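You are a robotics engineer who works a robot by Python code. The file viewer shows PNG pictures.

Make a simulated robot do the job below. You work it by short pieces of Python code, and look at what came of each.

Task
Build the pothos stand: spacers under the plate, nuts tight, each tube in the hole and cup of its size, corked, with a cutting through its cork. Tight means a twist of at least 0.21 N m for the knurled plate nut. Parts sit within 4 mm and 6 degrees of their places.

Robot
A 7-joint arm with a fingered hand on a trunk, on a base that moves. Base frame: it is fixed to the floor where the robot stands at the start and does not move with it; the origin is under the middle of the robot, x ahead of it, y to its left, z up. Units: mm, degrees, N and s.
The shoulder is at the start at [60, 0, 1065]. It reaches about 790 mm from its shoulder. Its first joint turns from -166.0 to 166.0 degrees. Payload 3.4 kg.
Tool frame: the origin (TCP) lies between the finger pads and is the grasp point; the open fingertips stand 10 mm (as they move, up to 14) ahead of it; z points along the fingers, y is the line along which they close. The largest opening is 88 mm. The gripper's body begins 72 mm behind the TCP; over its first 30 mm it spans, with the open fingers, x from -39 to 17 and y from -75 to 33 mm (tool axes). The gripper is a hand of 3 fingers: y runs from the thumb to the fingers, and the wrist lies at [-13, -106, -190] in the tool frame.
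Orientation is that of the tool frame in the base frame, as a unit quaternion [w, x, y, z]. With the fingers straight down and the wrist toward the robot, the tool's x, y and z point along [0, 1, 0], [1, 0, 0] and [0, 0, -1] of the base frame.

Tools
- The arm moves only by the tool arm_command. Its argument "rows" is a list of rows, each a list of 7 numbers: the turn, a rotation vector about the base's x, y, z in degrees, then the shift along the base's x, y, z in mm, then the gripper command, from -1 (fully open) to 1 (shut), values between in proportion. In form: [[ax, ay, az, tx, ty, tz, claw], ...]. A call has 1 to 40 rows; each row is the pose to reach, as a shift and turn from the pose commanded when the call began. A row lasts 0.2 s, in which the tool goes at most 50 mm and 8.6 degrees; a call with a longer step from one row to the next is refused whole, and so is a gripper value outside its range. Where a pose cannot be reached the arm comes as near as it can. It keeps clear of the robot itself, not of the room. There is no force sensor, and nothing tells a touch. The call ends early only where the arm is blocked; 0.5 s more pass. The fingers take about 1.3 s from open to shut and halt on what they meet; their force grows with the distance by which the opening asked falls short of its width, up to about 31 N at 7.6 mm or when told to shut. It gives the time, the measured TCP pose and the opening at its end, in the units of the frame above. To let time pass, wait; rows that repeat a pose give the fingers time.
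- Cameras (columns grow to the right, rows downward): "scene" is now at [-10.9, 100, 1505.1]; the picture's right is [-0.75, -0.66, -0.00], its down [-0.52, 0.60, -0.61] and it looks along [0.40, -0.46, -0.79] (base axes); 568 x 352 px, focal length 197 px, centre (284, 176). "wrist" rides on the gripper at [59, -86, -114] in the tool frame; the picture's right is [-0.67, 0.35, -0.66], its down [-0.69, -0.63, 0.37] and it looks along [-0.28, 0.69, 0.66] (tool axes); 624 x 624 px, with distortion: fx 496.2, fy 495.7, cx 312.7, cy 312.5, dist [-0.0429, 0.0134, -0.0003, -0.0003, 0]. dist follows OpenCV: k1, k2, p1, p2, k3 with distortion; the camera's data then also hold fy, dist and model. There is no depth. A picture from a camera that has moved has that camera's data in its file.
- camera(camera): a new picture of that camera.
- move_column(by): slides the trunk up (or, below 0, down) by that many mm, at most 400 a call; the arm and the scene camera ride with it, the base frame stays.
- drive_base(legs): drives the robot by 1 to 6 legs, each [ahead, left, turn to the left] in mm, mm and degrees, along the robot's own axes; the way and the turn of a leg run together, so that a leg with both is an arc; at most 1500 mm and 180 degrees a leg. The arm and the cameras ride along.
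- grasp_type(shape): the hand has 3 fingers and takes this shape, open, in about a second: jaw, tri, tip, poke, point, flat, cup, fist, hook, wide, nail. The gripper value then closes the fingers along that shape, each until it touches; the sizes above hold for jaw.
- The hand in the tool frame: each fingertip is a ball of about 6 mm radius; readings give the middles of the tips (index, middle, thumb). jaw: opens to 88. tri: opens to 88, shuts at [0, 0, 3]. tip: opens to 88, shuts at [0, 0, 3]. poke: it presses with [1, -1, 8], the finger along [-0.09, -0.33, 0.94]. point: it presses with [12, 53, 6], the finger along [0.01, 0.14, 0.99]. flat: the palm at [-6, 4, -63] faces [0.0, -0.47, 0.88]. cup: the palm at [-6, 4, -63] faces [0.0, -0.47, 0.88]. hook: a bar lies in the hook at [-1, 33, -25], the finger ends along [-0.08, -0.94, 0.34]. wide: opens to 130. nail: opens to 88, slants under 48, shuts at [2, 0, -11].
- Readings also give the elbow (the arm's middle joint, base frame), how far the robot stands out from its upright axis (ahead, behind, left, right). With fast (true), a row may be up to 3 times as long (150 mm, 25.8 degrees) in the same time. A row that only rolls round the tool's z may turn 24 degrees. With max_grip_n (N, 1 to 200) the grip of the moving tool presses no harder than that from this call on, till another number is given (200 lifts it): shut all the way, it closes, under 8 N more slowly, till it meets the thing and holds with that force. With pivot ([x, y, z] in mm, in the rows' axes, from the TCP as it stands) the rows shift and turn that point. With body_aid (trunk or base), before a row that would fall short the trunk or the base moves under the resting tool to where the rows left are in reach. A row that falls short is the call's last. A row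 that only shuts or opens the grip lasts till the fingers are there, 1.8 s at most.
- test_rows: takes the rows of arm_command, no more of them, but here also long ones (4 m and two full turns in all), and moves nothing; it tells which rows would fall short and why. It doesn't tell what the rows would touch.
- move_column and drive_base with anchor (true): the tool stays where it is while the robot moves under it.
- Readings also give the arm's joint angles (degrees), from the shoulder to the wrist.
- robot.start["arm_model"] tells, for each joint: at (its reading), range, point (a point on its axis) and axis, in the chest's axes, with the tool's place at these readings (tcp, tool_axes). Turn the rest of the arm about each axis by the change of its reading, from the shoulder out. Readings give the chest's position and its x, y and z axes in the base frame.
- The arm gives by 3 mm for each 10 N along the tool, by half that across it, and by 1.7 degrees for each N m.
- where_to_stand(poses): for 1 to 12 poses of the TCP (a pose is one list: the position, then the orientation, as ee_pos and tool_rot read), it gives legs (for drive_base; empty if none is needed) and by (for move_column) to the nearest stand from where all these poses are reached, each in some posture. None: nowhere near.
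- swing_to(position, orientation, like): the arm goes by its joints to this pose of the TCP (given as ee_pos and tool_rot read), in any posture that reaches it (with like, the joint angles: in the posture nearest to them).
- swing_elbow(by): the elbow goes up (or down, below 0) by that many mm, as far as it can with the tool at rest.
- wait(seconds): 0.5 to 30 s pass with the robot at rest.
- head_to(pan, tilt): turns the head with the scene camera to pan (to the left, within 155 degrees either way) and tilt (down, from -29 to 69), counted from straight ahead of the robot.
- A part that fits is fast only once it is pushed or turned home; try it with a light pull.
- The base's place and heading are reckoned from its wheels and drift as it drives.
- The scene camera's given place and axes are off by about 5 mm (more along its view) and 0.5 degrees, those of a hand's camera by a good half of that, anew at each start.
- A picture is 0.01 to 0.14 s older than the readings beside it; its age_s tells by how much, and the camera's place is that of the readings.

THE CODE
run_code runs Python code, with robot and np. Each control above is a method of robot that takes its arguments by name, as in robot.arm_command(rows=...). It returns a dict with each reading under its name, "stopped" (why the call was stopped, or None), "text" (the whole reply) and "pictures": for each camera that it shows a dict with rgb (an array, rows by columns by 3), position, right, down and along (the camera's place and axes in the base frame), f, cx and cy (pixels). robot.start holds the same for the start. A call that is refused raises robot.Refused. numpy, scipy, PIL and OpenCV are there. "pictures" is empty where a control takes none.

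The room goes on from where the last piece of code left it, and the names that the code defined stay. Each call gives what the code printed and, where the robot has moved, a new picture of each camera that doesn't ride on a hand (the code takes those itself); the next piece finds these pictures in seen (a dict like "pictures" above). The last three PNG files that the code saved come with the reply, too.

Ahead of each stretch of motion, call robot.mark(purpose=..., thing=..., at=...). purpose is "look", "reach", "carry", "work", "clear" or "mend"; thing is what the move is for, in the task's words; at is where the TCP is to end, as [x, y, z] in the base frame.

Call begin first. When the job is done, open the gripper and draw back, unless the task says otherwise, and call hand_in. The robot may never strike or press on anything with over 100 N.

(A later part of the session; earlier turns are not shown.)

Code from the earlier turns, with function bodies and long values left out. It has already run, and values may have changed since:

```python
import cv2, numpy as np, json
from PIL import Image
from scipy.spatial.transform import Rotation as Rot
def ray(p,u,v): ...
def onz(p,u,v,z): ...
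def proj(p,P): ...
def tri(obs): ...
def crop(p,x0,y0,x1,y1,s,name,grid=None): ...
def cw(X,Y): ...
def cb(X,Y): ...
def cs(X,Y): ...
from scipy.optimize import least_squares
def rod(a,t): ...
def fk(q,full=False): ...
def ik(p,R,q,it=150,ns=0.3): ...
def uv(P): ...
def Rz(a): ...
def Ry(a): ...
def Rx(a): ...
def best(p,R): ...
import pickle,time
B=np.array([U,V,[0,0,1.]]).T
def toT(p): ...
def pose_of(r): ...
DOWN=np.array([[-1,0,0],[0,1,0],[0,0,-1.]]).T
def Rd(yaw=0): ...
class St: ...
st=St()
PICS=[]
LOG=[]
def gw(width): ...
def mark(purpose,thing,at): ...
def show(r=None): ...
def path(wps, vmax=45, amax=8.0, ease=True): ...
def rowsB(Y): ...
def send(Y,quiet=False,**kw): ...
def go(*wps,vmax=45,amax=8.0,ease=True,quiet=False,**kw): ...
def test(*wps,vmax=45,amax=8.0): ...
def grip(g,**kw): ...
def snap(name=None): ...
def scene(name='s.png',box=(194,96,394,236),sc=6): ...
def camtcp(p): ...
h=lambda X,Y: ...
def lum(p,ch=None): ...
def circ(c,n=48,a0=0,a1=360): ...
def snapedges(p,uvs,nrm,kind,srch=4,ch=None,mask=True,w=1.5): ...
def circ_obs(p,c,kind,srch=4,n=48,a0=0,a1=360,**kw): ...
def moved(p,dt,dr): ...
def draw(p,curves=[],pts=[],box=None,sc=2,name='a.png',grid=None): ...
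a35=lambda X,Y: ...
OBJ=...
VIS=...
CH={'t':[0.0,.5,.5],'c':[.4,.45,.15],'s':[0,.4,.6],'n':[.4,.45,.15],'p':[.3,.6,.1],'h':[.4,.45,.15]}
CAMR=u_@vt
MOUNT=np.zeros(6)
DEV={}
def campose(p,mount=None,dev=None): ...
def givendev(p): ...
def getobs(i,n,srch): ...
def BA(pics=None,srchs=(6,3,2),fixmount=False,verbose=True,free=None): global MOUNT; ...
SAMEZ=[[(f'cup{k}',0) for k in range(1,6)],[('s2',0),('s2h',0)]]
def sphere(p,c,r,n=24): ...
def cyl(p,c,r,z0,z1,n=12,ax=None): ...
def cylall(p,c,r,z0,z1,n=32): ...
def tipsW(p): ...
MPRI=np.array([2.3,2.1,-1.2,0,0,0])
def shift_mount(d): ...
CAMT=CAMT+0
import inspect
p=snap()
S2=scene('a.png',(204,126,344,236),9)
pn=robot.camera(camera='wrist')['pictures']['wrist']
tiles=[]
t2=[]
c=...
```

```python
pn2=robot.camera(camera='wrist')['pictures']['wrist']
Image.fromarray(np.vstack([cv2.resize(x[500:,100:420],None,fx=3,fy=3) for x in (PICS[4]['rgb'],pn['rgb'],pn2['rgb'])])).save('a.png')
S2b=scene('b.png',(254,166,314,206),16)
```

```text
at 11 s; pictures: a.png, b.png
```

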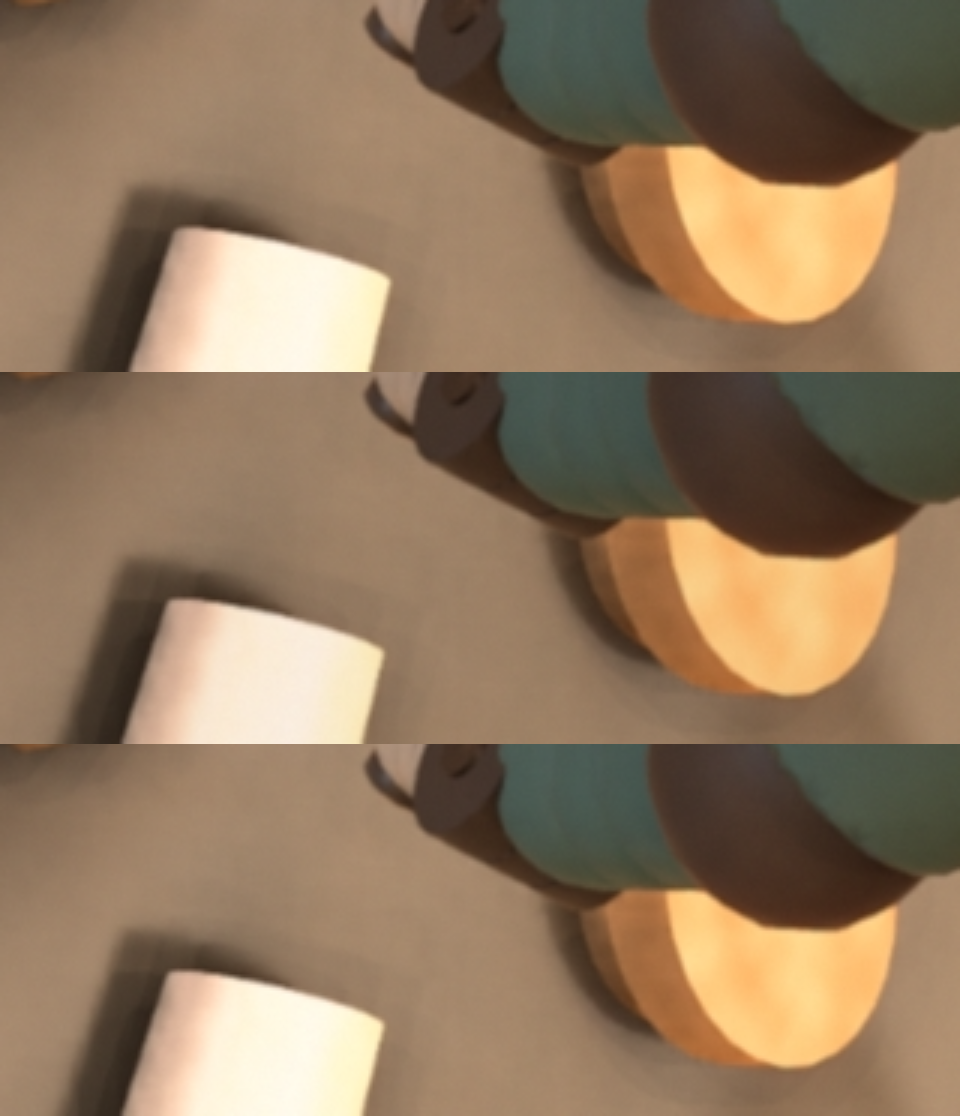

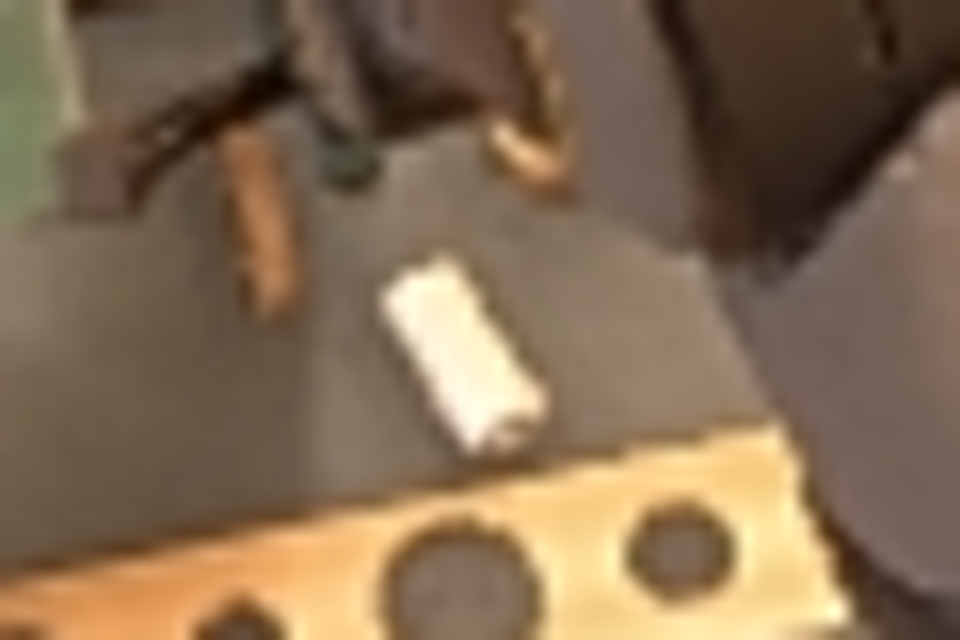

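```python
def snap(name=None,settle=0.25):
    time.sleep(settle)
    r=robot.camera(camera='wrist'); p=toT(r['pictures']['wrist'])
    M=np.array([p['right'],p['down'],p['along']]); u_,_,vt=np.linalg.svd(M); p['right'],p['down'],p['along']=u_@vt
    p['tp'],p['tR']=pose_of(st.r); p['cp'],p['cR']=st.p.copy(),st.R.copy(); p['tips']=np.array(st.r['fingertips']); p['i']=len(PICS); PICS.append(p)
    for ch in CH.values(): lum(p,ch)
    if name: Image.fromarray(cv2.resize(p['rgb'],None,fx=2,fy=2,interpolation=cv2.INTER_CUBIC)).save(name)
    print('pic',p['i'],'given dev',givendev(p).round(2)); return p
def gcyl(p,a,b,r,n=12,m=32):
    # general cylinder from a to b: two silhouette lines, two end circles
    a=np.array(a,float);b=np.array(b,float);ax=(b-a)/np.linalg.norm(b-a)
    d=a-p['position']; d-=ax*(d@ax); D=np.linalg.norm(d); d/=D; nn=np.cross(ax,d)
    t=np.linspace(0,1,n)[:,None]; k=np.sqrt(max(0,1-(r/D)**2))
    L=[a+(b-a)*t+r*(sg*nn*k-d*r/D) for sg in (-1,1)]
    an=np.linspace(0,2*np.pi,m,endpoint=False)[:,None]
    return L+[c+r*(np.cos(an)*d+np.sin(an)*nn) for c in (a,b)]
p5=snap(); c=campose(p5)
def dist_curve(c,X,pts):
    q=proj(c,X); out=[]
    for z in pts:
        a=q[:-1];b=q[1:];t=np.clip(((z-a)*(b-a)).sum(1)/((b-a)**2).sum(1),0,1); out.append(np.linalg.norm(a+(b-a)*t[:,None]-z,axis=1).min())
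    return np.array(out)
def lying(x,z=781): 
    a=np.array([x[0],x[1],z]); return a,a+49*np.array([np.sin(np.radians(x[2])),-np.cos(np.radians(x[2])),0])
f3=lambda X,Y:np.array([100+X/3-.33,500+(Y-744)/3-.33])
def res(x):
    a,b=lying(x); L=gcyl(c,a,b,11,m=120); LL=[f3(165,985),f3(124,1112)];LR=[f3(383,1035),f3(367,1112)];E=[f3(200,972),f3(280,987),f3(360,1012)]
    i=0 if proj(c,L[0])[0,0]<proj(c,L[1])[0,0] else 1
    return np.r_[dist_curve(c,L[i],LL),dist_curve(c,L[1-i],LR),dist_curve(c,L[2],E)]
so=least_squares(res,[46,596,18]); print(so.x,so.fun.round(1)); xl=so.x
draw(c,gcyl(c,*lying(xl),11),box=(100,500,300,624),sc=4,name='a.png')
def chest():
    r=st.r; return B.T@np.array(r['chest position']), B.T@np.array(r['chest axes']).T
CP,CR=chest()
def ikT(p,R,q,it=100,ns=.3): return ik(CR.T@(np.array(p,float)-CP),CR.T@R,q,it,ns)
def track(wps,q=None,ns=.05):
    q=np.array(st.r['joint angles']) if q is None else q
    Y=path(wps); out=[]
    for y in Y:
        q,e=ikT(st.p+y[3:6],Rot.from_rotvec(np.radians(y[:3])).as_matrix()@st.R,q,26,ns); out.append(np.r_[q,e])
    return np.array(out)
hd=xl[2]
RA=Rz(hd)@np.array([[0,1,1],[2**.5,0,0],[0,1,-1]]).T/2**.5
print(RA.round(2),np.linalg.det(RA))
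a,b=lying(xl); G=b+(a-b)*17/49
RP0=Rx(-90)@Rz(-hd)@RA
for name,rodp in (('L',(-73.5,764)),('R',(274.5,759))):
  for yaw in (100,120,140,160):
    T=track([((45,600,870),Rz(hd)@Rx(20)@Rd(-45-0)),(G+[0,0,50],RA),(G,RA),(G+[0,0,90],RA),((*rodp,910),Rz(yaw)@RP0),((*rodp,835),Rz(yaw)@RP0)])
    print(name,yaw,len(T),T[:,7].max().round(1),T[-1].round(), 'min|q6|',np.abs(T[:,5]).min().round(), T[:,6].min().round(),T[:,6].max().round())
print(T.round())
```

```text
pic 5 given dev [ 0.76  1.75  1.67 -0.03 -0.02 -0.03]
[ 47.34255714 597.80020988  14.64830654] [0.8 0.8 1.2 0.4 0.3 0.2 0.5]
[[-0.18  0.97 -0.18]
 [ 0.68  0.25  0.68]
 [ 0.71  0.   -0.71]] 0.9999999999999997
L 100 32 0.0 [ -36.   67.    0.   60.  109.  -54. -126.    0.] min|q6| 12.0 -131.0 67.0
L 120 34 0.0 [ -44.   57.  -16.   81.   97.  -28. -115.    0.] min|q6| 12.0 -126.0 69.0
L 140 35 0.0 [-50.  55. -29.  93.  22. -14. -48.   0.] min|q6| 7.0 -49.0 67.0
L 160 37 0.0 [-41.  52. -27.  96. -32. -28. -14.   0.] min|q6| 12.0 -14.0 67.0
R 100 32 0.0 [-26.  58. -40.  96.  24. -11. -37.   0.] min|q6| 4.0 -39.0 67.0
R 120 34 0.0 [-17.  54. -36. 101. -25. -28. -10.   0.] min|q6| 12.0 -10.0 69.0
R 140 35 0.0 [-13.  58. -42.  99. -48. -49.  -1.   0.] min|q6| 12.0 -1.0 67.0
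R 160 37 3.6 [ -7.  65. -47.  89. -61. -69.  -0.   0.] min|q6| 12.0 -0.0 67.0
[[-32.  32. -19. 124.  13. -12.   8.   0.]
 [-43.  29. -27. 130.  23. -17.   8.   0.]
 [-51.  26. -33. 135.  34. -21.   7.   0.]
 [-57.  24. -36. 138.  44. -25.   7.   0.]
 [-60.  24. -36. 141.  52. -29.   9.   0.]
 [-62.  24. -35. 142.  58. -33.  14.   0.]
 [-62.  25. -33. 143.  62. -35.  20.   0.]
 [-62.  26. -31. 143.  65. -38.  27.   0.]
 [-62.  27. -29. 144.  68. -39.  34.   0.]
 [-61.  29. -27. 143.  71. -40.  42.   0.]
 [-61.  32. -25. 143.  73. -41.  51.   0.]
 [-59.  41. -21. 140.  71. -42.  63.   0.]
 [-58.  47. -20. 137.  70. -43.  67.   0.]
 [-60.  35. -23. 142.  74. -42.  57.   0.]
 [-62.  24. -27. 145.  77. -42.  45.   0.]
 [-61.  22. -30. 146.  68. -42.  42.   0.]
 [-59.  22. -33. 147.  59. -42.  39.   1.]
 [-57.  22. -35. 147.  49. -42.  38.   4.]
 [-54.  23. -38. 147.  38. -42.  36.   0.]
 [-51.  24. -40. 146.  28. -43.  35.   0.]
 [-48.  25. -41. 145.  18. -44.  34.   0.]
 [-45.  26. -43. 143.   8. -45.  33.   0.]
 [-41.  27. -44. 141.  -2. -46.  32.   0.]
 [-38.  29. -45. 139. -11. -47.  31.   0.]
 [-35.  31. -47. 136. -19. -49.  29.   0.]
 [-33.  33. -48. 132. -27. -51.  28.   0.]
 [-30.  36. -49. 129. -34. -53.  27.   0.]
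 [-27.  38. -50. 125. -40. -55.  25.   0.]
 [-25.  41. -50. 120. -46. -57.  23.   0.]
 [-23.  44. -51. 116. -51. -60.  21.   0.]
 [-20.  47. -52. 111. -55. -62.  18.   0.]
 [-18.  49. -53. 106. -59. -65.  15.   0.]
 [-16.  52. -53. 101. -63. -67.  12.   0.]
 [-13.  55. -54.  95. -66. -69.   9.   0.]
 [-10.  59. -52.  91. -66. -70.   5.   0.]
 [ -8.  64. -48.  89. -62. -69.   1.   0.]
 [ -7.  65. -47.  89. -61. -69.  -0.   0.]]
at 11 s; pictures: a.png
```

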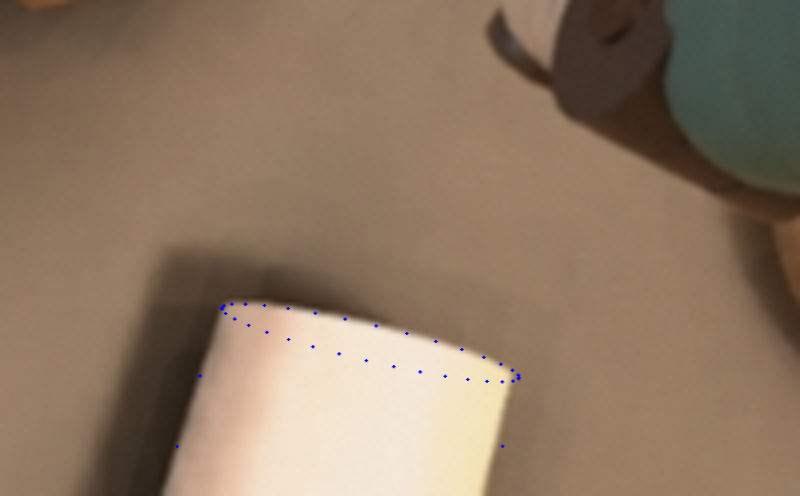

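```python
def setprior():
    pass
VIS[5]=['cup2','cup5']; VIS.pop(4,None)
src=inspect.getsource(BA) if False else None
MP=np.array([2.3,2.1,-1.2,0,0,0.])
def BA(pics=None,srchs=(5,3,2),fixmount=False,verbose=True,free=None):
    global MOUNT
    pics=pics or sorted(VIS); names=[n for n in OBJ if any(n in VIS[i] for i in pics) and (free is None or n in free)]
    for srch in srchs:
        obs=[(i,n,*getobs(i,n,srch)) for i in pics for n in VIS[i] if (i,n) not in MAN]
        obs=[o for o in obs if len(o[2])>3]
        for (i,n),e in MAN.items():
            if i in pics and n in VIS[i]: obs.append((i,n,np.zeros((2,3)),np.array([e,e]),np.eye(2)))
        x0=np.r_[MOUNT,np.concatenate([DEV.get(i,np.zeros(6)) for i in pics]),np.concatenate([OBJ[n][0] for n in names]+[[]])]
        oo=6+6*len(pics); ni={n:oo+4*k for k,n in enumerate(names)}; pi_={i:6+6*k for k,i in enumerate(pics)}; M0=MOUNT.copy()
        byp={i:[o for o in obs if o[0]==i] for i in pics}
        cat={i:(np.vstack([o[2] for o in byp[i]]),np.vstack([o[3] for o in byp[i]]),np.vstack([o[4] for o in byp[i]]),[len(o[2]) for o in byp[i]]) for i in pics if byp[i]}
        PM={i:(lambda g:np.r_[(g[:3]+PICS[i]['tp']-PICS[i]['cp'])/3,g[3:]/2])(givendev(PICS[i])) for i in pics}
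        lite={i:{k:v for k,v in PICS[i].items() if k[0]!='L'} for i in pics}
        def res(x,parts=False):
            R_=[];get=lambda n:x[ni[n]:ni[n]+4] if n in ni else np.array(OBJ[n][0]); PR=[]
            for i in cat:
                cam=campose(lite[i],x[:6],x[pi_[i]:pi_[i]+6]); D,E,N,ln=cat[i]
                C=np.repeat(np.array([get(o[1]) for o in byp[i]]),ln,axis=0)
                e=((proj(cam,C[:,:3]+C[:,3:]*D)-E)*N).sum(1)
                if parts: PR+=list(zip(byp[i],np.split(e,np.cumsum(ln)[:-1])))
                R_.append(np.sign(e)*np.sqrt(2*(np.sqrt(1+(e/.3)**2)-1))*.5)
            if parts: return PR
            if fixmount: R_.append((x[:6]-M0)*1e3)
            else: R_.append(np.r_[CAMR.T@(x[:3]-MP[:3])/[.6,.6,4],x[3:6]/.3])
            for i in pics: R_.append((x[pi_[i]:pi_[i]+6]-PM[i])/(np.array([.7,.7,.7,.08,.08,.08])*PICS[i].get('sig',1)))
            R_.append((x[oo:]-x0[oo:])/8)
            for grp in SAMEZ:
                zs=np.array([get(n)[2]+o for n,o in grp if n in OBJ]); R_.append((zs-zs.mean())/.1)
            return np.concatenate(R_)
        so=least_squares(res,x0,method='lm' ,max_nfev=10*len(x0),xtol=1e-7,ftol=1e-5); x=so.x
        MOUNT=x[:6].copy()
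        for i in pics: DEV[i]=x[pi_[i]:pi_[i]+6].copy()
        for n in names: OBJ[n][0]=list(x[ni[n]:ni[n]+4])
    if verbose:
        C=np.sqrt(np.diag(np.linalg.inv(so.jac.T@so.jac)))
        if not fixmount: print('mount',MOUNT.round(2),C[:6].round(2))
        for i in pics: print('dev',i,DEV[i].round(2),'given',givendev(PICS[i]).round(2))
        rr=res(x,True)
        for n in OBJ:
            e=[(o[0],len(r_),round(float(np.sqrt(np.mean(r_**2))),2)) for o,r_ in rr if o[1]==n]
            if e: print(n,np.round(OBJ[n][0],1),C[ni[n]:ni[n]+3].round(1) if n in ni else '',e)
MAN={}
crop(PICS[3],30,330,190,500,6,'a.png',10); crop(PICS[5],75,310,245,510,6,'b.png',10)
```

```text
at 11 s; pictures: a.png, b.png
```

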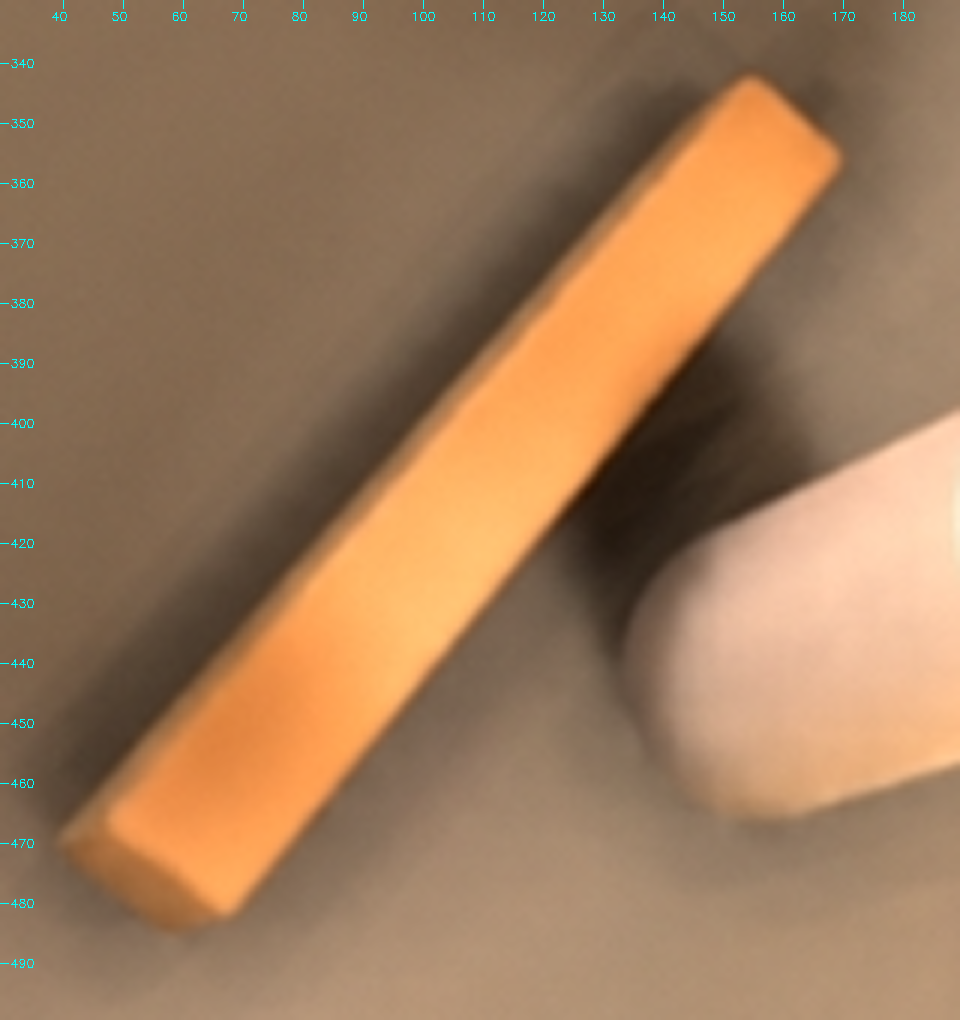

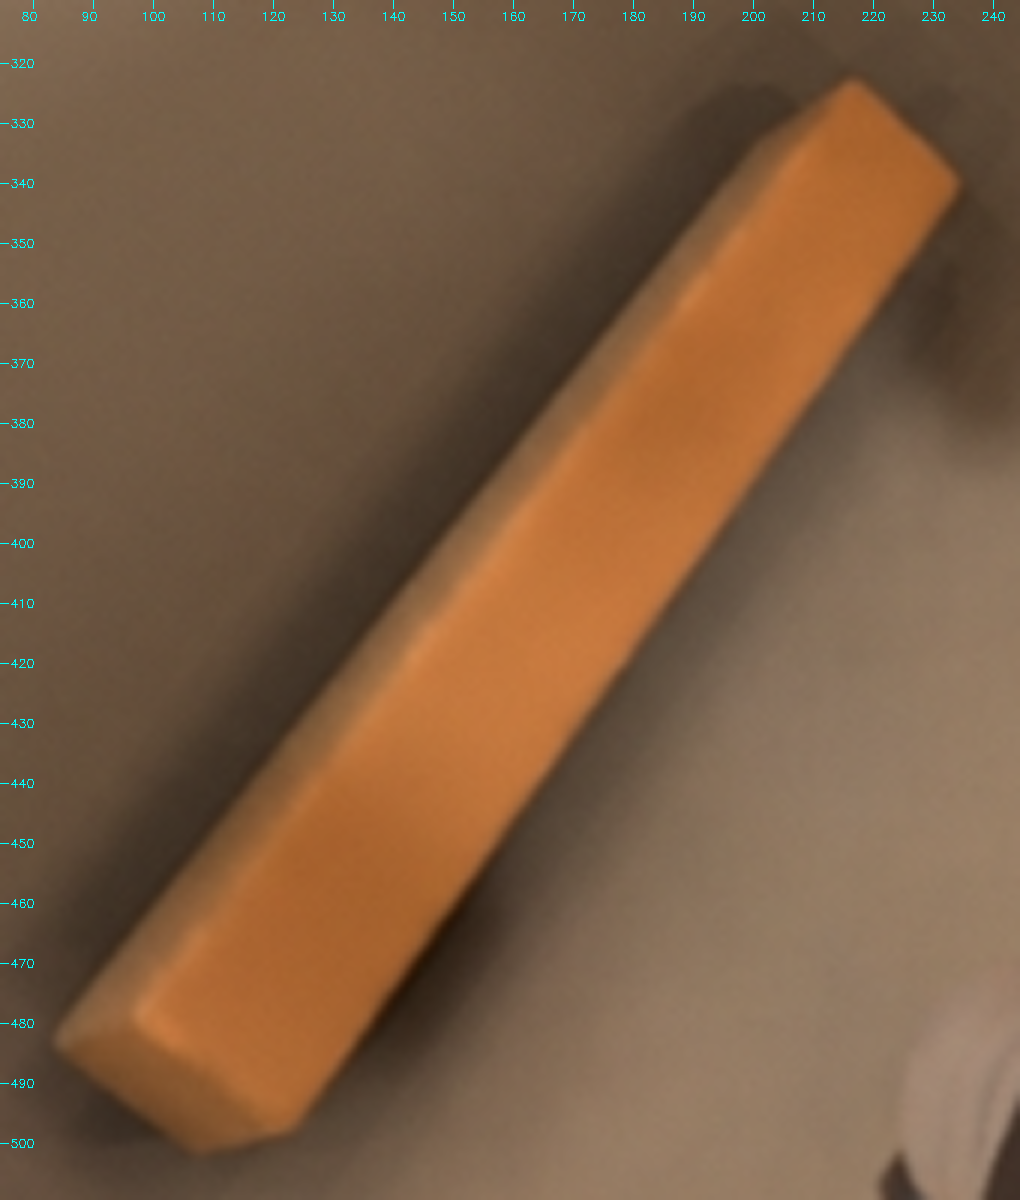

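```python
k3=lambda X,Y:(30+X/6-.42,330+Y/6-.42); k5=lambda X,Y:(75+X/6-.42,310+Y/6-.42)
for n,a,b in [('k1',(752,70),(853,73)),('k2',(845,157),(964,182)),('k3',(54,840),(50,1043)),('k4',(176,938),(202,1158)),('k5',(230,918),(293,1132))]:
    MAN[(3,n)]=np.array(k3(*a)); MAN[(5,n)]=np.array(k5(*b))
    X,e=tri([(campose(PICS[3]),*k3(*a)),(campose(PICS[5]),*k5(*b))]); OBJ[n]=[[*X,0],'pt']; VIS[3].append(n); VIS[5].append(n)
SAMEZ+=[[('k1',0),('k2',0),('k5',0)],[('k3',0),('k4',0)]]
for i,n in [(0,'cD'),(1,'cD')]: pass
OBJ['cD'][0]=[323.5,571,787,3.8]; OBJ['cC'][0]=[*onz(campose(PICS[2]),*h(20,685),788),3.8]; OBJ['cB'][0]=[*onz(campose(PICS[3]),*h(171,56),788),3.8]; OBJ['cE'][0]=[*onz(campose(PICS[1]),*h(337,967),788),3.8]
BA()
```

```text
mount [ 1.86  3.2  -0.19 -0.09 -0.13 -0.16] [0.78 1.4  1.36 0.11 0.1  0.13]
dev 0 [0.19 0.31 0.6  0.06 0.1  0.11] given [1.56 0.81 0.69 0.07 0.12 0.13]
dev 1 [-0.46  1.56  0.35  0.02 -0.03 -0.01] given [-1.42  2.64  0.51 -0.02 -0.05  0.01]
dev 2 [-0.26 -1.01  1.17 -0.04 -0.04 -0.06] given [-0.14 -0.32  1.83 -0.06 -0.02 -0.07]
dev 3 [ 0.74  0.37 -0.62 -0.01 -0.04 -0.03] given [ 0.68  1.71  0.98  0.02 -0.06 -0.07]
dev 5 [ 0.24  1.18  0.95 -0.04 -0.02 -0.01] given [ 0.76  1.75  1.67 -0.03 -0.02 -0.03]
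cup2 [-14.9 763.9 798.8  16.9] [1.  1.5 1.5] [(2, 18, 0.39), (3, 45, 0.46), (5, 48, 0.56)]
cup5 [ 43.1 763.  798.8  24.4] [1.  1.4 1.5] [(2, 45, 0.47), (3, 34, 0.33), (5, 27, 0.46)]
cup1 [101.1 762.  798.8  14.4] [1.  1.4 1.5] [(1, 10, 0.29), (2, 27, 0.21)]
cup3 [158.9 761.2 798.8  19.4] [1.  1.5 1.5] [(0, 19, 0.11), (1, 27, 0.19), (2, 37, 0.18)]
cup4 [216.7 760.3 798.8  21.9] [1.  1.5 1.5] [(0, 21, 0.11), (1, 31, 0.19), (2, 40, 0.15)]
t3 [254.5 665.3 860.5  15.7] [0.9 1.5 1.5] [(0, 18, 0.2), (1, 29, 0.51), (2, 37, 0.51)]
t4 [161.6 609.4 861.2  18.4] [0.9 1.4 1.4] [(0, 19, 0.26), (2, 42, 0.77)]
t2 [426.2 524.3 860.8  13.3] [1.  1.7 1.6] [(0, 19, 0.6), (1, 20, 0.63)]
t5 [-51.9 676.3 861.6  20.7] [1.9 5.6 5.5] [(3, 39, 0.75)]
cD [323.6 569.4 786.1   3.7] [1.  1.6 1.6] [(0, 12, 0.79), (1, 12, 0.15)]
cE [417.6 605.8 787.9   3.7] [2.6 3.  7.1] [(1, 12, 0.05)]
n2 [233.4 563.2 778.7   4.1] [0.9 1.5 1.5] [(0, 12, 0.44), (2, 12, 0.14)]
cC [ 99.9 642.1 788.    4. ] [1.1 3.1 7.4] [(2, 9, 0.02)]
s2 [ 38.5 646.  818.7  10.9] [1.8 2.8 4.7] [(3, 41, 0.3)]
s2h [ 38.5 645.9 818.7   4.3] [1.8 2.8 4.7] [(3, 16, 0.08)]
cB [-128.   784.5  787.5    3.9] [3.  5.8 4.9] [(3, 12, 0.05)]
k1 [  8.1 679.2 776.6   0. ] [1.  1.7 2. ] [(3, 2, 0.09), (5, 2, 0.07)]
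k2 [ 18.1 679.  776.6   0. ] [1.  1.7 2. ] [(3, 2, 0.06), (5, 2, 0.05)]
k3 [  7.8 609.5 763.7   0. ] [1.  1.5 3.1] [(3, 2, 0.73), (5, 2, 0.24)]
k4 [ 17.7 609.4 763.7   0. ] [1.1 1.5 3.1] [(3, 2, 0.08), (5, 2, 0.06)]
k5 [ 17.4 609.  776.6   0. ] [1.  1.4 2. ] [(3, 2, 0.33), (5, 2, 0.2)]
at 11 s; pictures: none, as the robot has not moved
```

```python
tiles=[]
for i,n,r_ in [(1,'t3',16.5),(2,'t3',16.5),(2,'t4',19),(1,'t2',14)]:
    c=campose(PICS[i]); o=OBJ[n][0]; x,y=proj(c,[o[0],o[1],768])[0]
    tiles.append(draw(c,[circ([o[0],o[1],z,r_],24) for z in (764,770)]+[cyl(c,o,r_,775,800,5)],box=(int(x)-42,int(y)-38,int(x)+38,int(y)+38),sc=8,name=None))
Image.fromarray(np.vstack([np.hstack(tiles[:2]),np.hstack(tiles[2:])])).save('a.png')
```

```text
at 11 s; pictures: a.png
```

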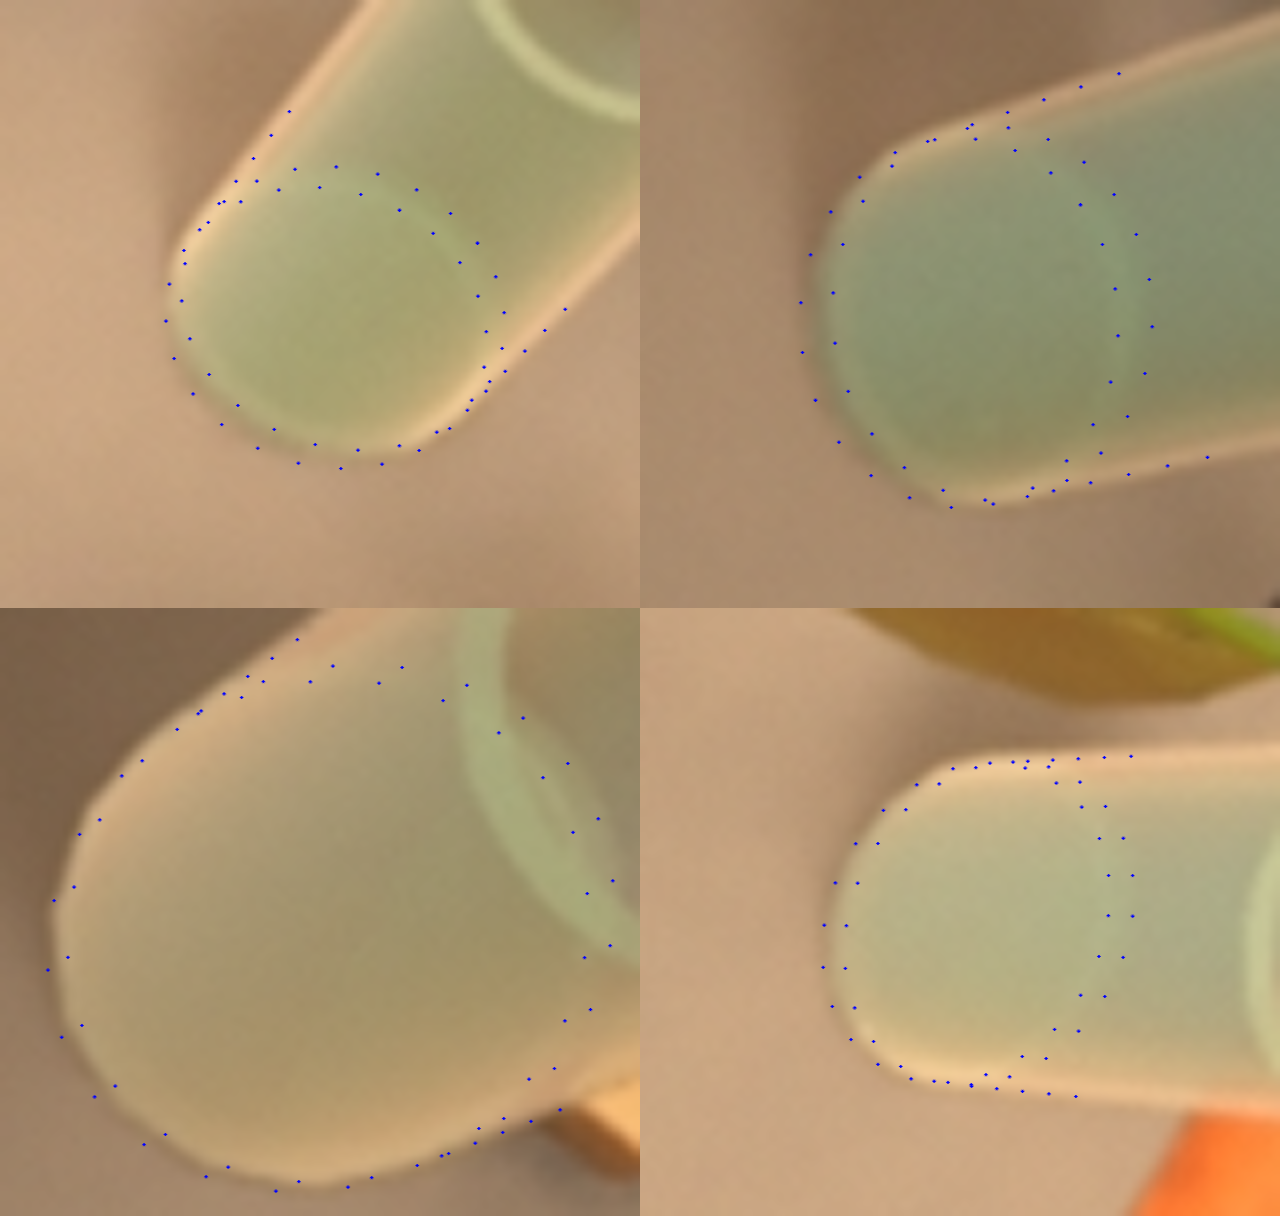

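```python
ZM=765.
c=campose(PICS[5])
def lying(x,z=ZM+11): 
    a=np.array([x[0],x[1],z]); return a,a+50*np.array([np.sin(np.radians(x[2])),-np.cos(np.radians(x[2])),0])
so=least_squares(res,[46,598,15]); print(so.x,so.fun.round(1)); xl=so.x
hd=xl[2]
RA=Rz(hd)@np.array([[0,1,1],[2**.5,0,0],[0,1,-1]]).T/2**.5
a,b=lying(xl); G=b+(a-b)*18/50; print(G)
wp=[((40,630,850),Rx(6)@Rd(-12),gw(45)),(G+[0,-5,48],RA,gw(60))]
print(robot.test_rows(rows=rowsB(path(wp))))
mark('mend','fallen spacer',G)
go(*wp)
p=snap(); c=campose(p)
draw(c,gcyl(c,*lying(xl),11)+[circ(OBJ[n][0],24) for n in ['t3','t4','cC','n2','cD','cup4','cup3']],name='a.png')
```

```text
[ 50.40727811 601.12853254  14.18004649] [0.5 0.3 0.1 1.  0.1 0.1 0.2]
[ 58.24631034 570.10354948 776.        ]
{'stopped': None, 'text': 'every row is in reach\nfingertips at the last pose, as now bent (base frame): [[503.0, -297.0, 825.0], [492.0, -296.0, 816.0], [505.0, -246.0, 823.0]]', 'every row is in reach': '', 'fingertips at the last pose, as now bent (base frame)': [[503.0, -297.0, 825.0], [492.0, -296.0, 816.0], [505.0, -246.0, 823.0]], 'pictures': {}}
t 14.5 p [ 58.9 565.7 824.2] dp [0.7 0.6 0.2] dR [ 0.01 -0.    0.33] w 58.5 q [-75.  44. -36. 141.  74. -32.  66.] stop None
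pic 6 given dev [ 1.53  2.13  0.6   0.16 -0.05  0.19]
at 15 s; pictures: scene, a.png
```

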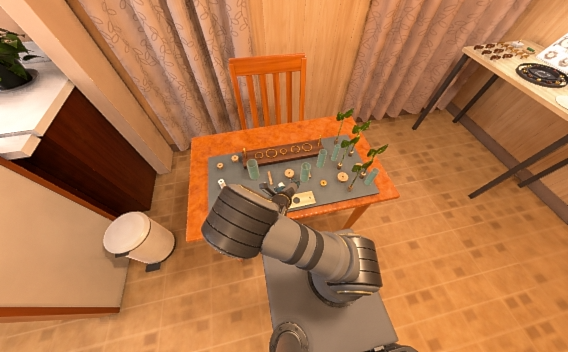

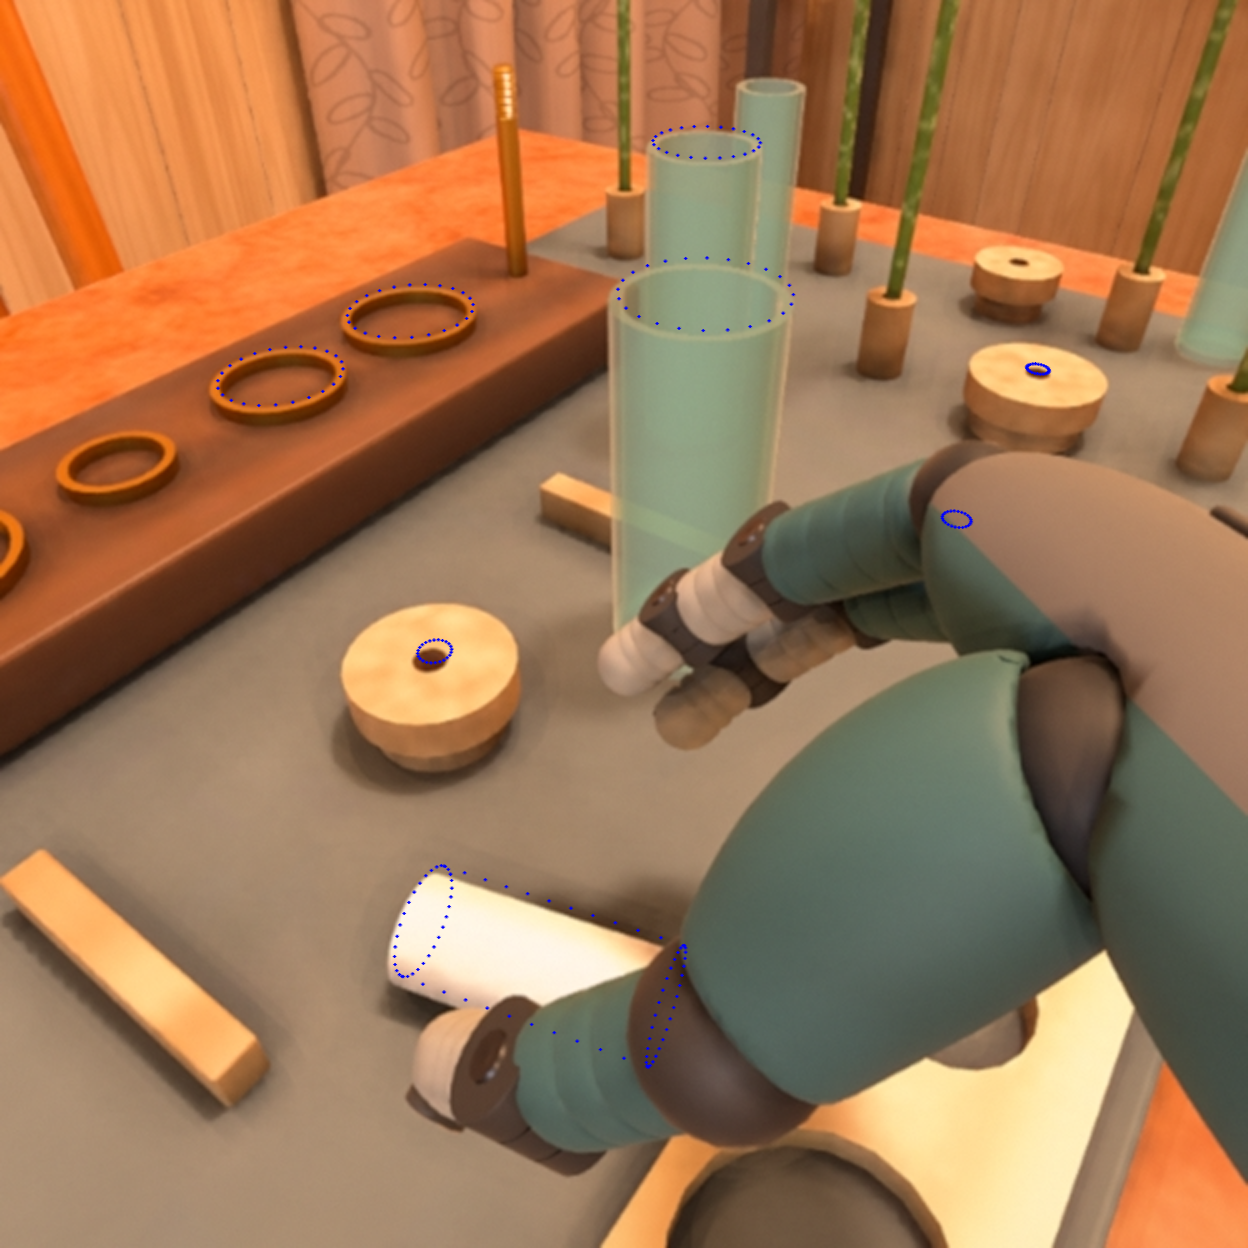

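```python
crop(PICS[6],0,410,150,570,7,'a.png',10)
DEV[6]=np.r_[0,0,0,0,0,0.]
# first a rough pose from hand picks, then edges
for n,a in dict(k2=(42,848),k3=(227,1108),k4=(271,1069),k5=(255,1039)).items(): MAN[(6,n)]=np.array(h(*a))
for n,a in dict(cC=(432,657),cD=(1037,373),cE=(1019,262),cup4=(409,316),cup3=(278,381),cup1=(117,463),t4=(700,298),t3=(704,146)).items(): MAN[(6,n)]=np.array(h(*a))
VIS[6]=['k2','k3','k4','k5','cC','cD','cE','cup4','cup3','cup1','t4','t3']
BA(srchs=(2,),verbose=False)
for n in ['cC','cup4','cup3','cup1','t4','t3']: MAN.pop((6,n))
BA(srchs=(3,2))
c=campose(PICS[6])
draw(c,gcyl(c,*lying(xl),11)+[circ(OBJ[n][0],24) for n in VIS[6]],name='b.png')
```

```text
mount [ 1.58  4.32  0.59 -0.13 -0.19 -0.21] [0.63 0.98 1.18 0.06 0.06 0.09]
dev 0 [0.31 0.48 0.44 0.07 0.08 0.11] given [1.56 0.81 0.69 0.07 0.12 0.13]
dev 1 [-0.45  1.56  0.54  0.01 -0.02 -0.01] given [-1.42  2.64  0.51 -0.02 -0.05  0.01]
dev 2 [-0.31 -0.91  1.07 -0.04 -0.03 -0.07] given [-0.14 -0.32  1.83 -0.06 -0.02 -0.07]
dev 3 [ 0.55  0.28 -0.68 -0.02 -0.03 -0.08] given [ 0.68  1.71  0.98  0.02 -0.06 -0.07]
dev 5 [ 0.21  1.25  0.76 -0.05 -0.01 -0.03] given [ 0.76  1.75  1.67 -0.03 -0.02 -0.03]
dev 6 [ 0.84  0.6   0.62  0.08 -0.08  0.14] given [ 1.53  2.13  0.6   0.16 -0.05  0.19]
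cup2 [-14.7 765.1 798.   16.9] [0.8 1.  1.2] [(2, 18, 0.41), (3, 45, 0.47), (5, 48, 0.58)]
cup5 [ 43.3 764.3 798.   24.4] [0.7 1.  1.2] [(2, 45, 0.48), (3, 34, 0.34), (5, 27, 0.46)]
cup1 [101.4 763.5 798.   14.3] [0.7 1.  1.2] [(1, 10, 0.29), (2, 27, 0.22), (6, 33, 0.48)]
cup3 [159.3 762.7 798.   19.4] [0.8 1.  1.2] [(0, 18, 0.09), (1, 27, 0.22), (2, 37, 0.21), (6, 42, 0.32)]
cup4 [217.1 761.9 798.   21.9] [0.8 1.  1.2] [(0, 21, 0.11), (1, 31, 0.18), (2, 40, 0.16), (6, 43, 0.3)]
t3 [254.9 666.8 859.7  15.7] [0.7 0.9 1.2] [(0, 18, 0.19), (1, 29, 0.52), (2, 37, 0.52), (6, 36, 0.52)]
t4 [162.1 611.  860.   18.3] [0.7 0.9 1.2] [(0, 19, 0.23), (2, 42, 0.78), (6, 45, 0.51)]
t2 [426.7 525.7 860.4  13.3] [0.8 1.1 1.4] [(0, 19, 0.6), (1, 20, 0.63)]
t5 [-51.4 676.5 861.7  20.5] [1.8 5.6 5.5] [(3, 38, 0.5)]
cD [324.1 570.7 785.8   3.8] [0.8 1.  1.3] [(0, 11, 0.67), (1, 12, 0.12), (6, 2, 0.05)]
cE [418.7 607.9 785.7   3.7] [0.9 1.  1.4] [(1, 12, 0.05), (6, 2, 0.12)]
n2 [233.9 564.7 777.7   4.1] [0.7 0.9 1.3] [(0, 12, 0.42), (2, 12, 0.14)]
cC [100.3 643.8 786.2   3.9] [0.7 0.9 1.2] [(2, 9, 0.1), (6, 12, 0.1)]
s2 [ 38.3 646.6 819.   10.8] [1.7 2.7 4.7] [(3, 41, 0.3)]
s2h [ 38.3 646.5 819.    4.3] [1.7 2.7 4.7] [(3, 16, 0.08)]
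cB [-127.3  784.8  787.4    3.9] [2.9 5.8 4.9] [(3, 12, 0.05)]
k1 [  8.3 680.1 776.4   0. ] [0.8 1.2 1.5] [(3, 2, 0.09), (5, 2, 0.08)]
k2 [ 18.3 679.8 776.4   0. ] [0.8 1.2 1.5] [(3, 2, 0.16), (5, 2, 0.07), (6, 2, 0.24)]
k3 [  7.4 610.1 766.    0. ] [0.8 1.1 1.7] [(3, 2, 0.25), (5, 2, 0.69), (6, 2, 0.16)]
k4 [ 17.2 609.8 766.    0. ] [0.8 1.  1.7] [(3, 2, 0.31), (5, 2, 0.05), (6, 2, 1.2)]
k5 [ 17.4 610.1 776.4   0. ] [0.8 1.  1.5] [(3, 2, 0.53), (5, 2, 0.38), (6, 2, 0.37)]
at 15 s; pictures: a.png, b.png
```

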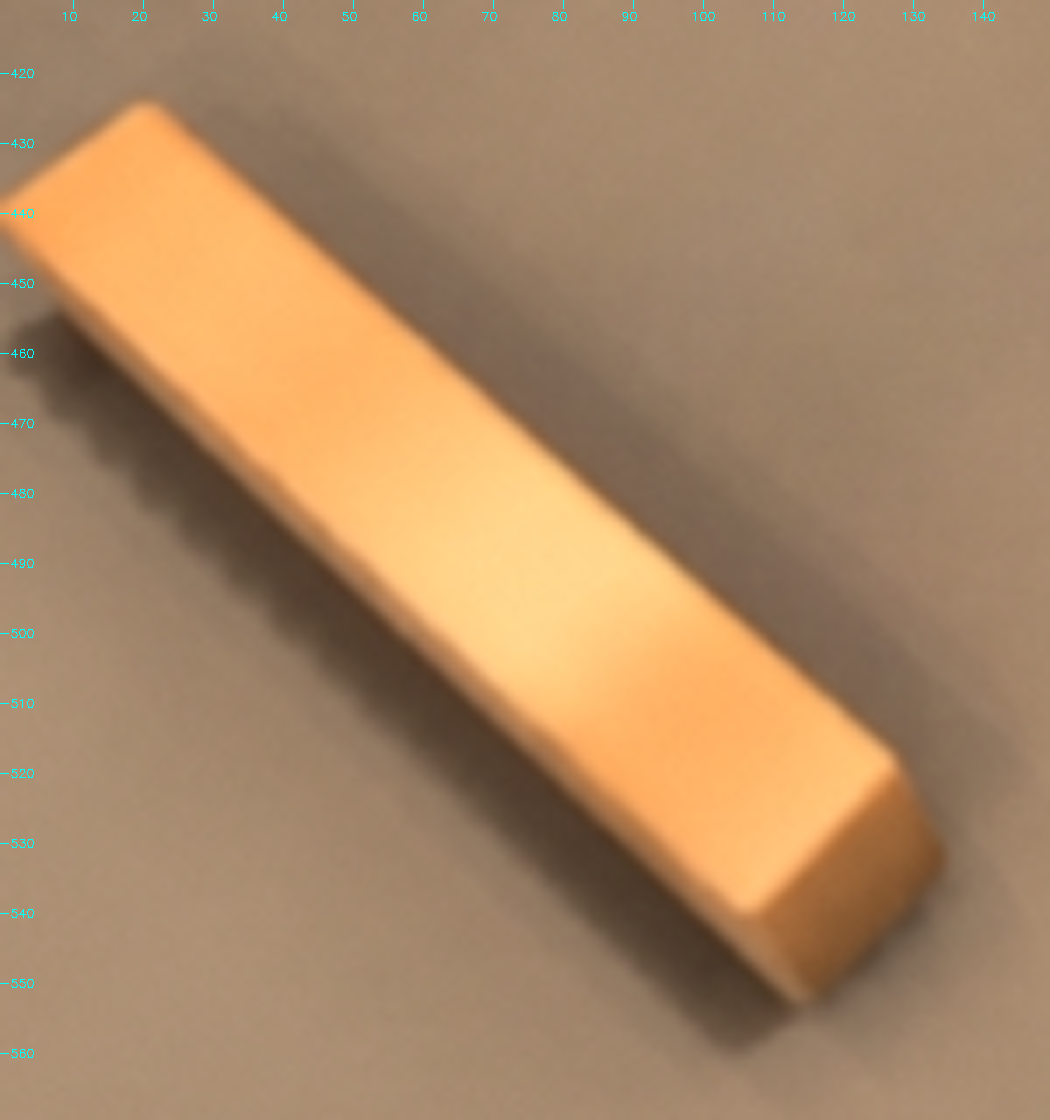

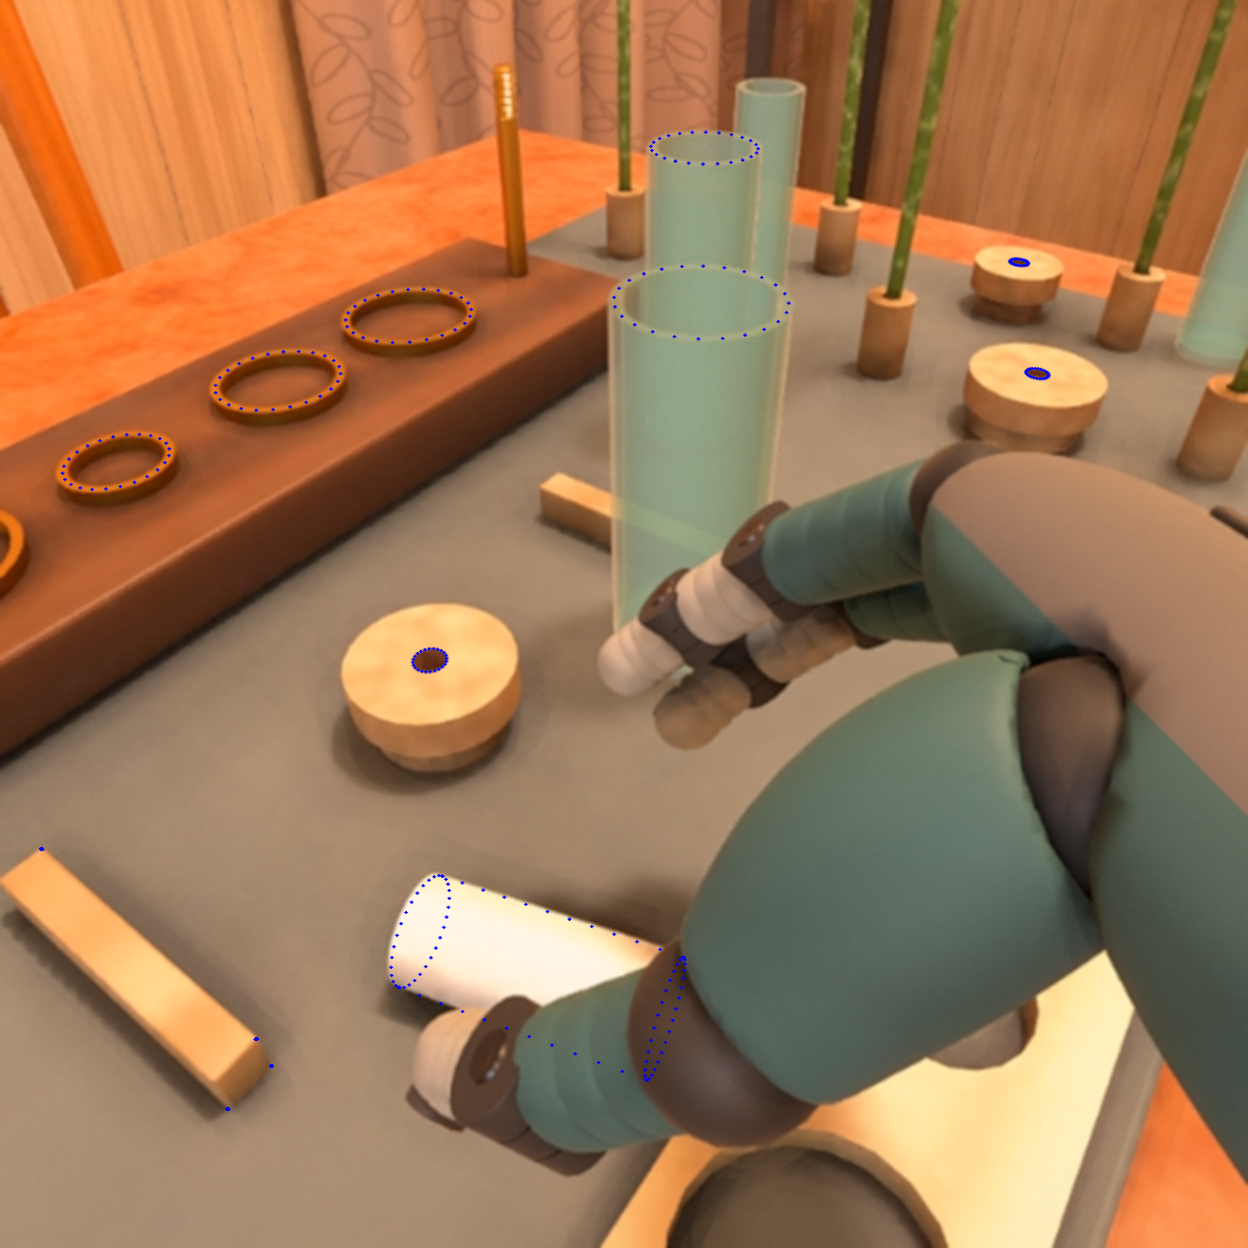

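```python
ZM=765.5
a,b=lying([50.3,601.6,14.4],776.2); G=b+(a-b)*19/50
tcp=G-RA@np.array([-1.2,0.5,3]); tcp[2]=782; tcp-=DEV[6][:3]; print(tcp)
go((tcp+[0,0,20],RA,gw(56)),(tcp,RA,gw(50)),vmax=16)
p=snap(); DEV[p['i']]=DEV[6].copy(); VIS[p['i']]=['cC','cup4','cup3','cup1']
BA([p['i']],fixmount=True,free=[]); c=campose(p)
draw(c,gcyl(c,a,b,11)+[circ(OBJ[n][0],24) for n in VIS[6]]+[sphere(c,x,6) for x in tipsW(c)],name='a.png')
print(tipsW(c).round(1), c['Rt'].T@(a-c['t']),c['Rt'].T@(b-c['t']))
```

```text
[ 57.00084197 569.61939981 781.38122266]
t 15.8 p [ 57.  569.1 781.8] dp [ 0.  -0.5  0.4] dR [ 0.01 -0.    0.33] w 49.7 q [-72.  55. -31. 136.  71. -32.  75.] stop None
pic 7 given dev [ 1.09  0.04  1.11  0.19 -0.02  0.13]
dev 7 [-0.02 -0.1   0.53  0.03  0.    0.11] given [ 1.09  0.04  1.11  0.19 -0.02  0.13]
cup1 [101.4 763.5 798.   14.3]  [(7, 35, 0.54)]
cup3 [159.3 762.7 798.   19.4]  [(7, 44, 0.41)]
cup4 [217.1 761.9 798.   21.9]  [(7, 45, 0.36)]
cC [100.3 643.8 786.2   3.9]  [(7, 13, 0.08)]
[[ 85.8 583.7 782.6]
 [ 87.5 573.6 774.1]
 [ 26.  563.2 781.6]] [19.09476391  1.44619051 27.19592376] [-16.23998626   1.54533375  -8.17985328]
at 16 s; pictures: scene, a.png
```

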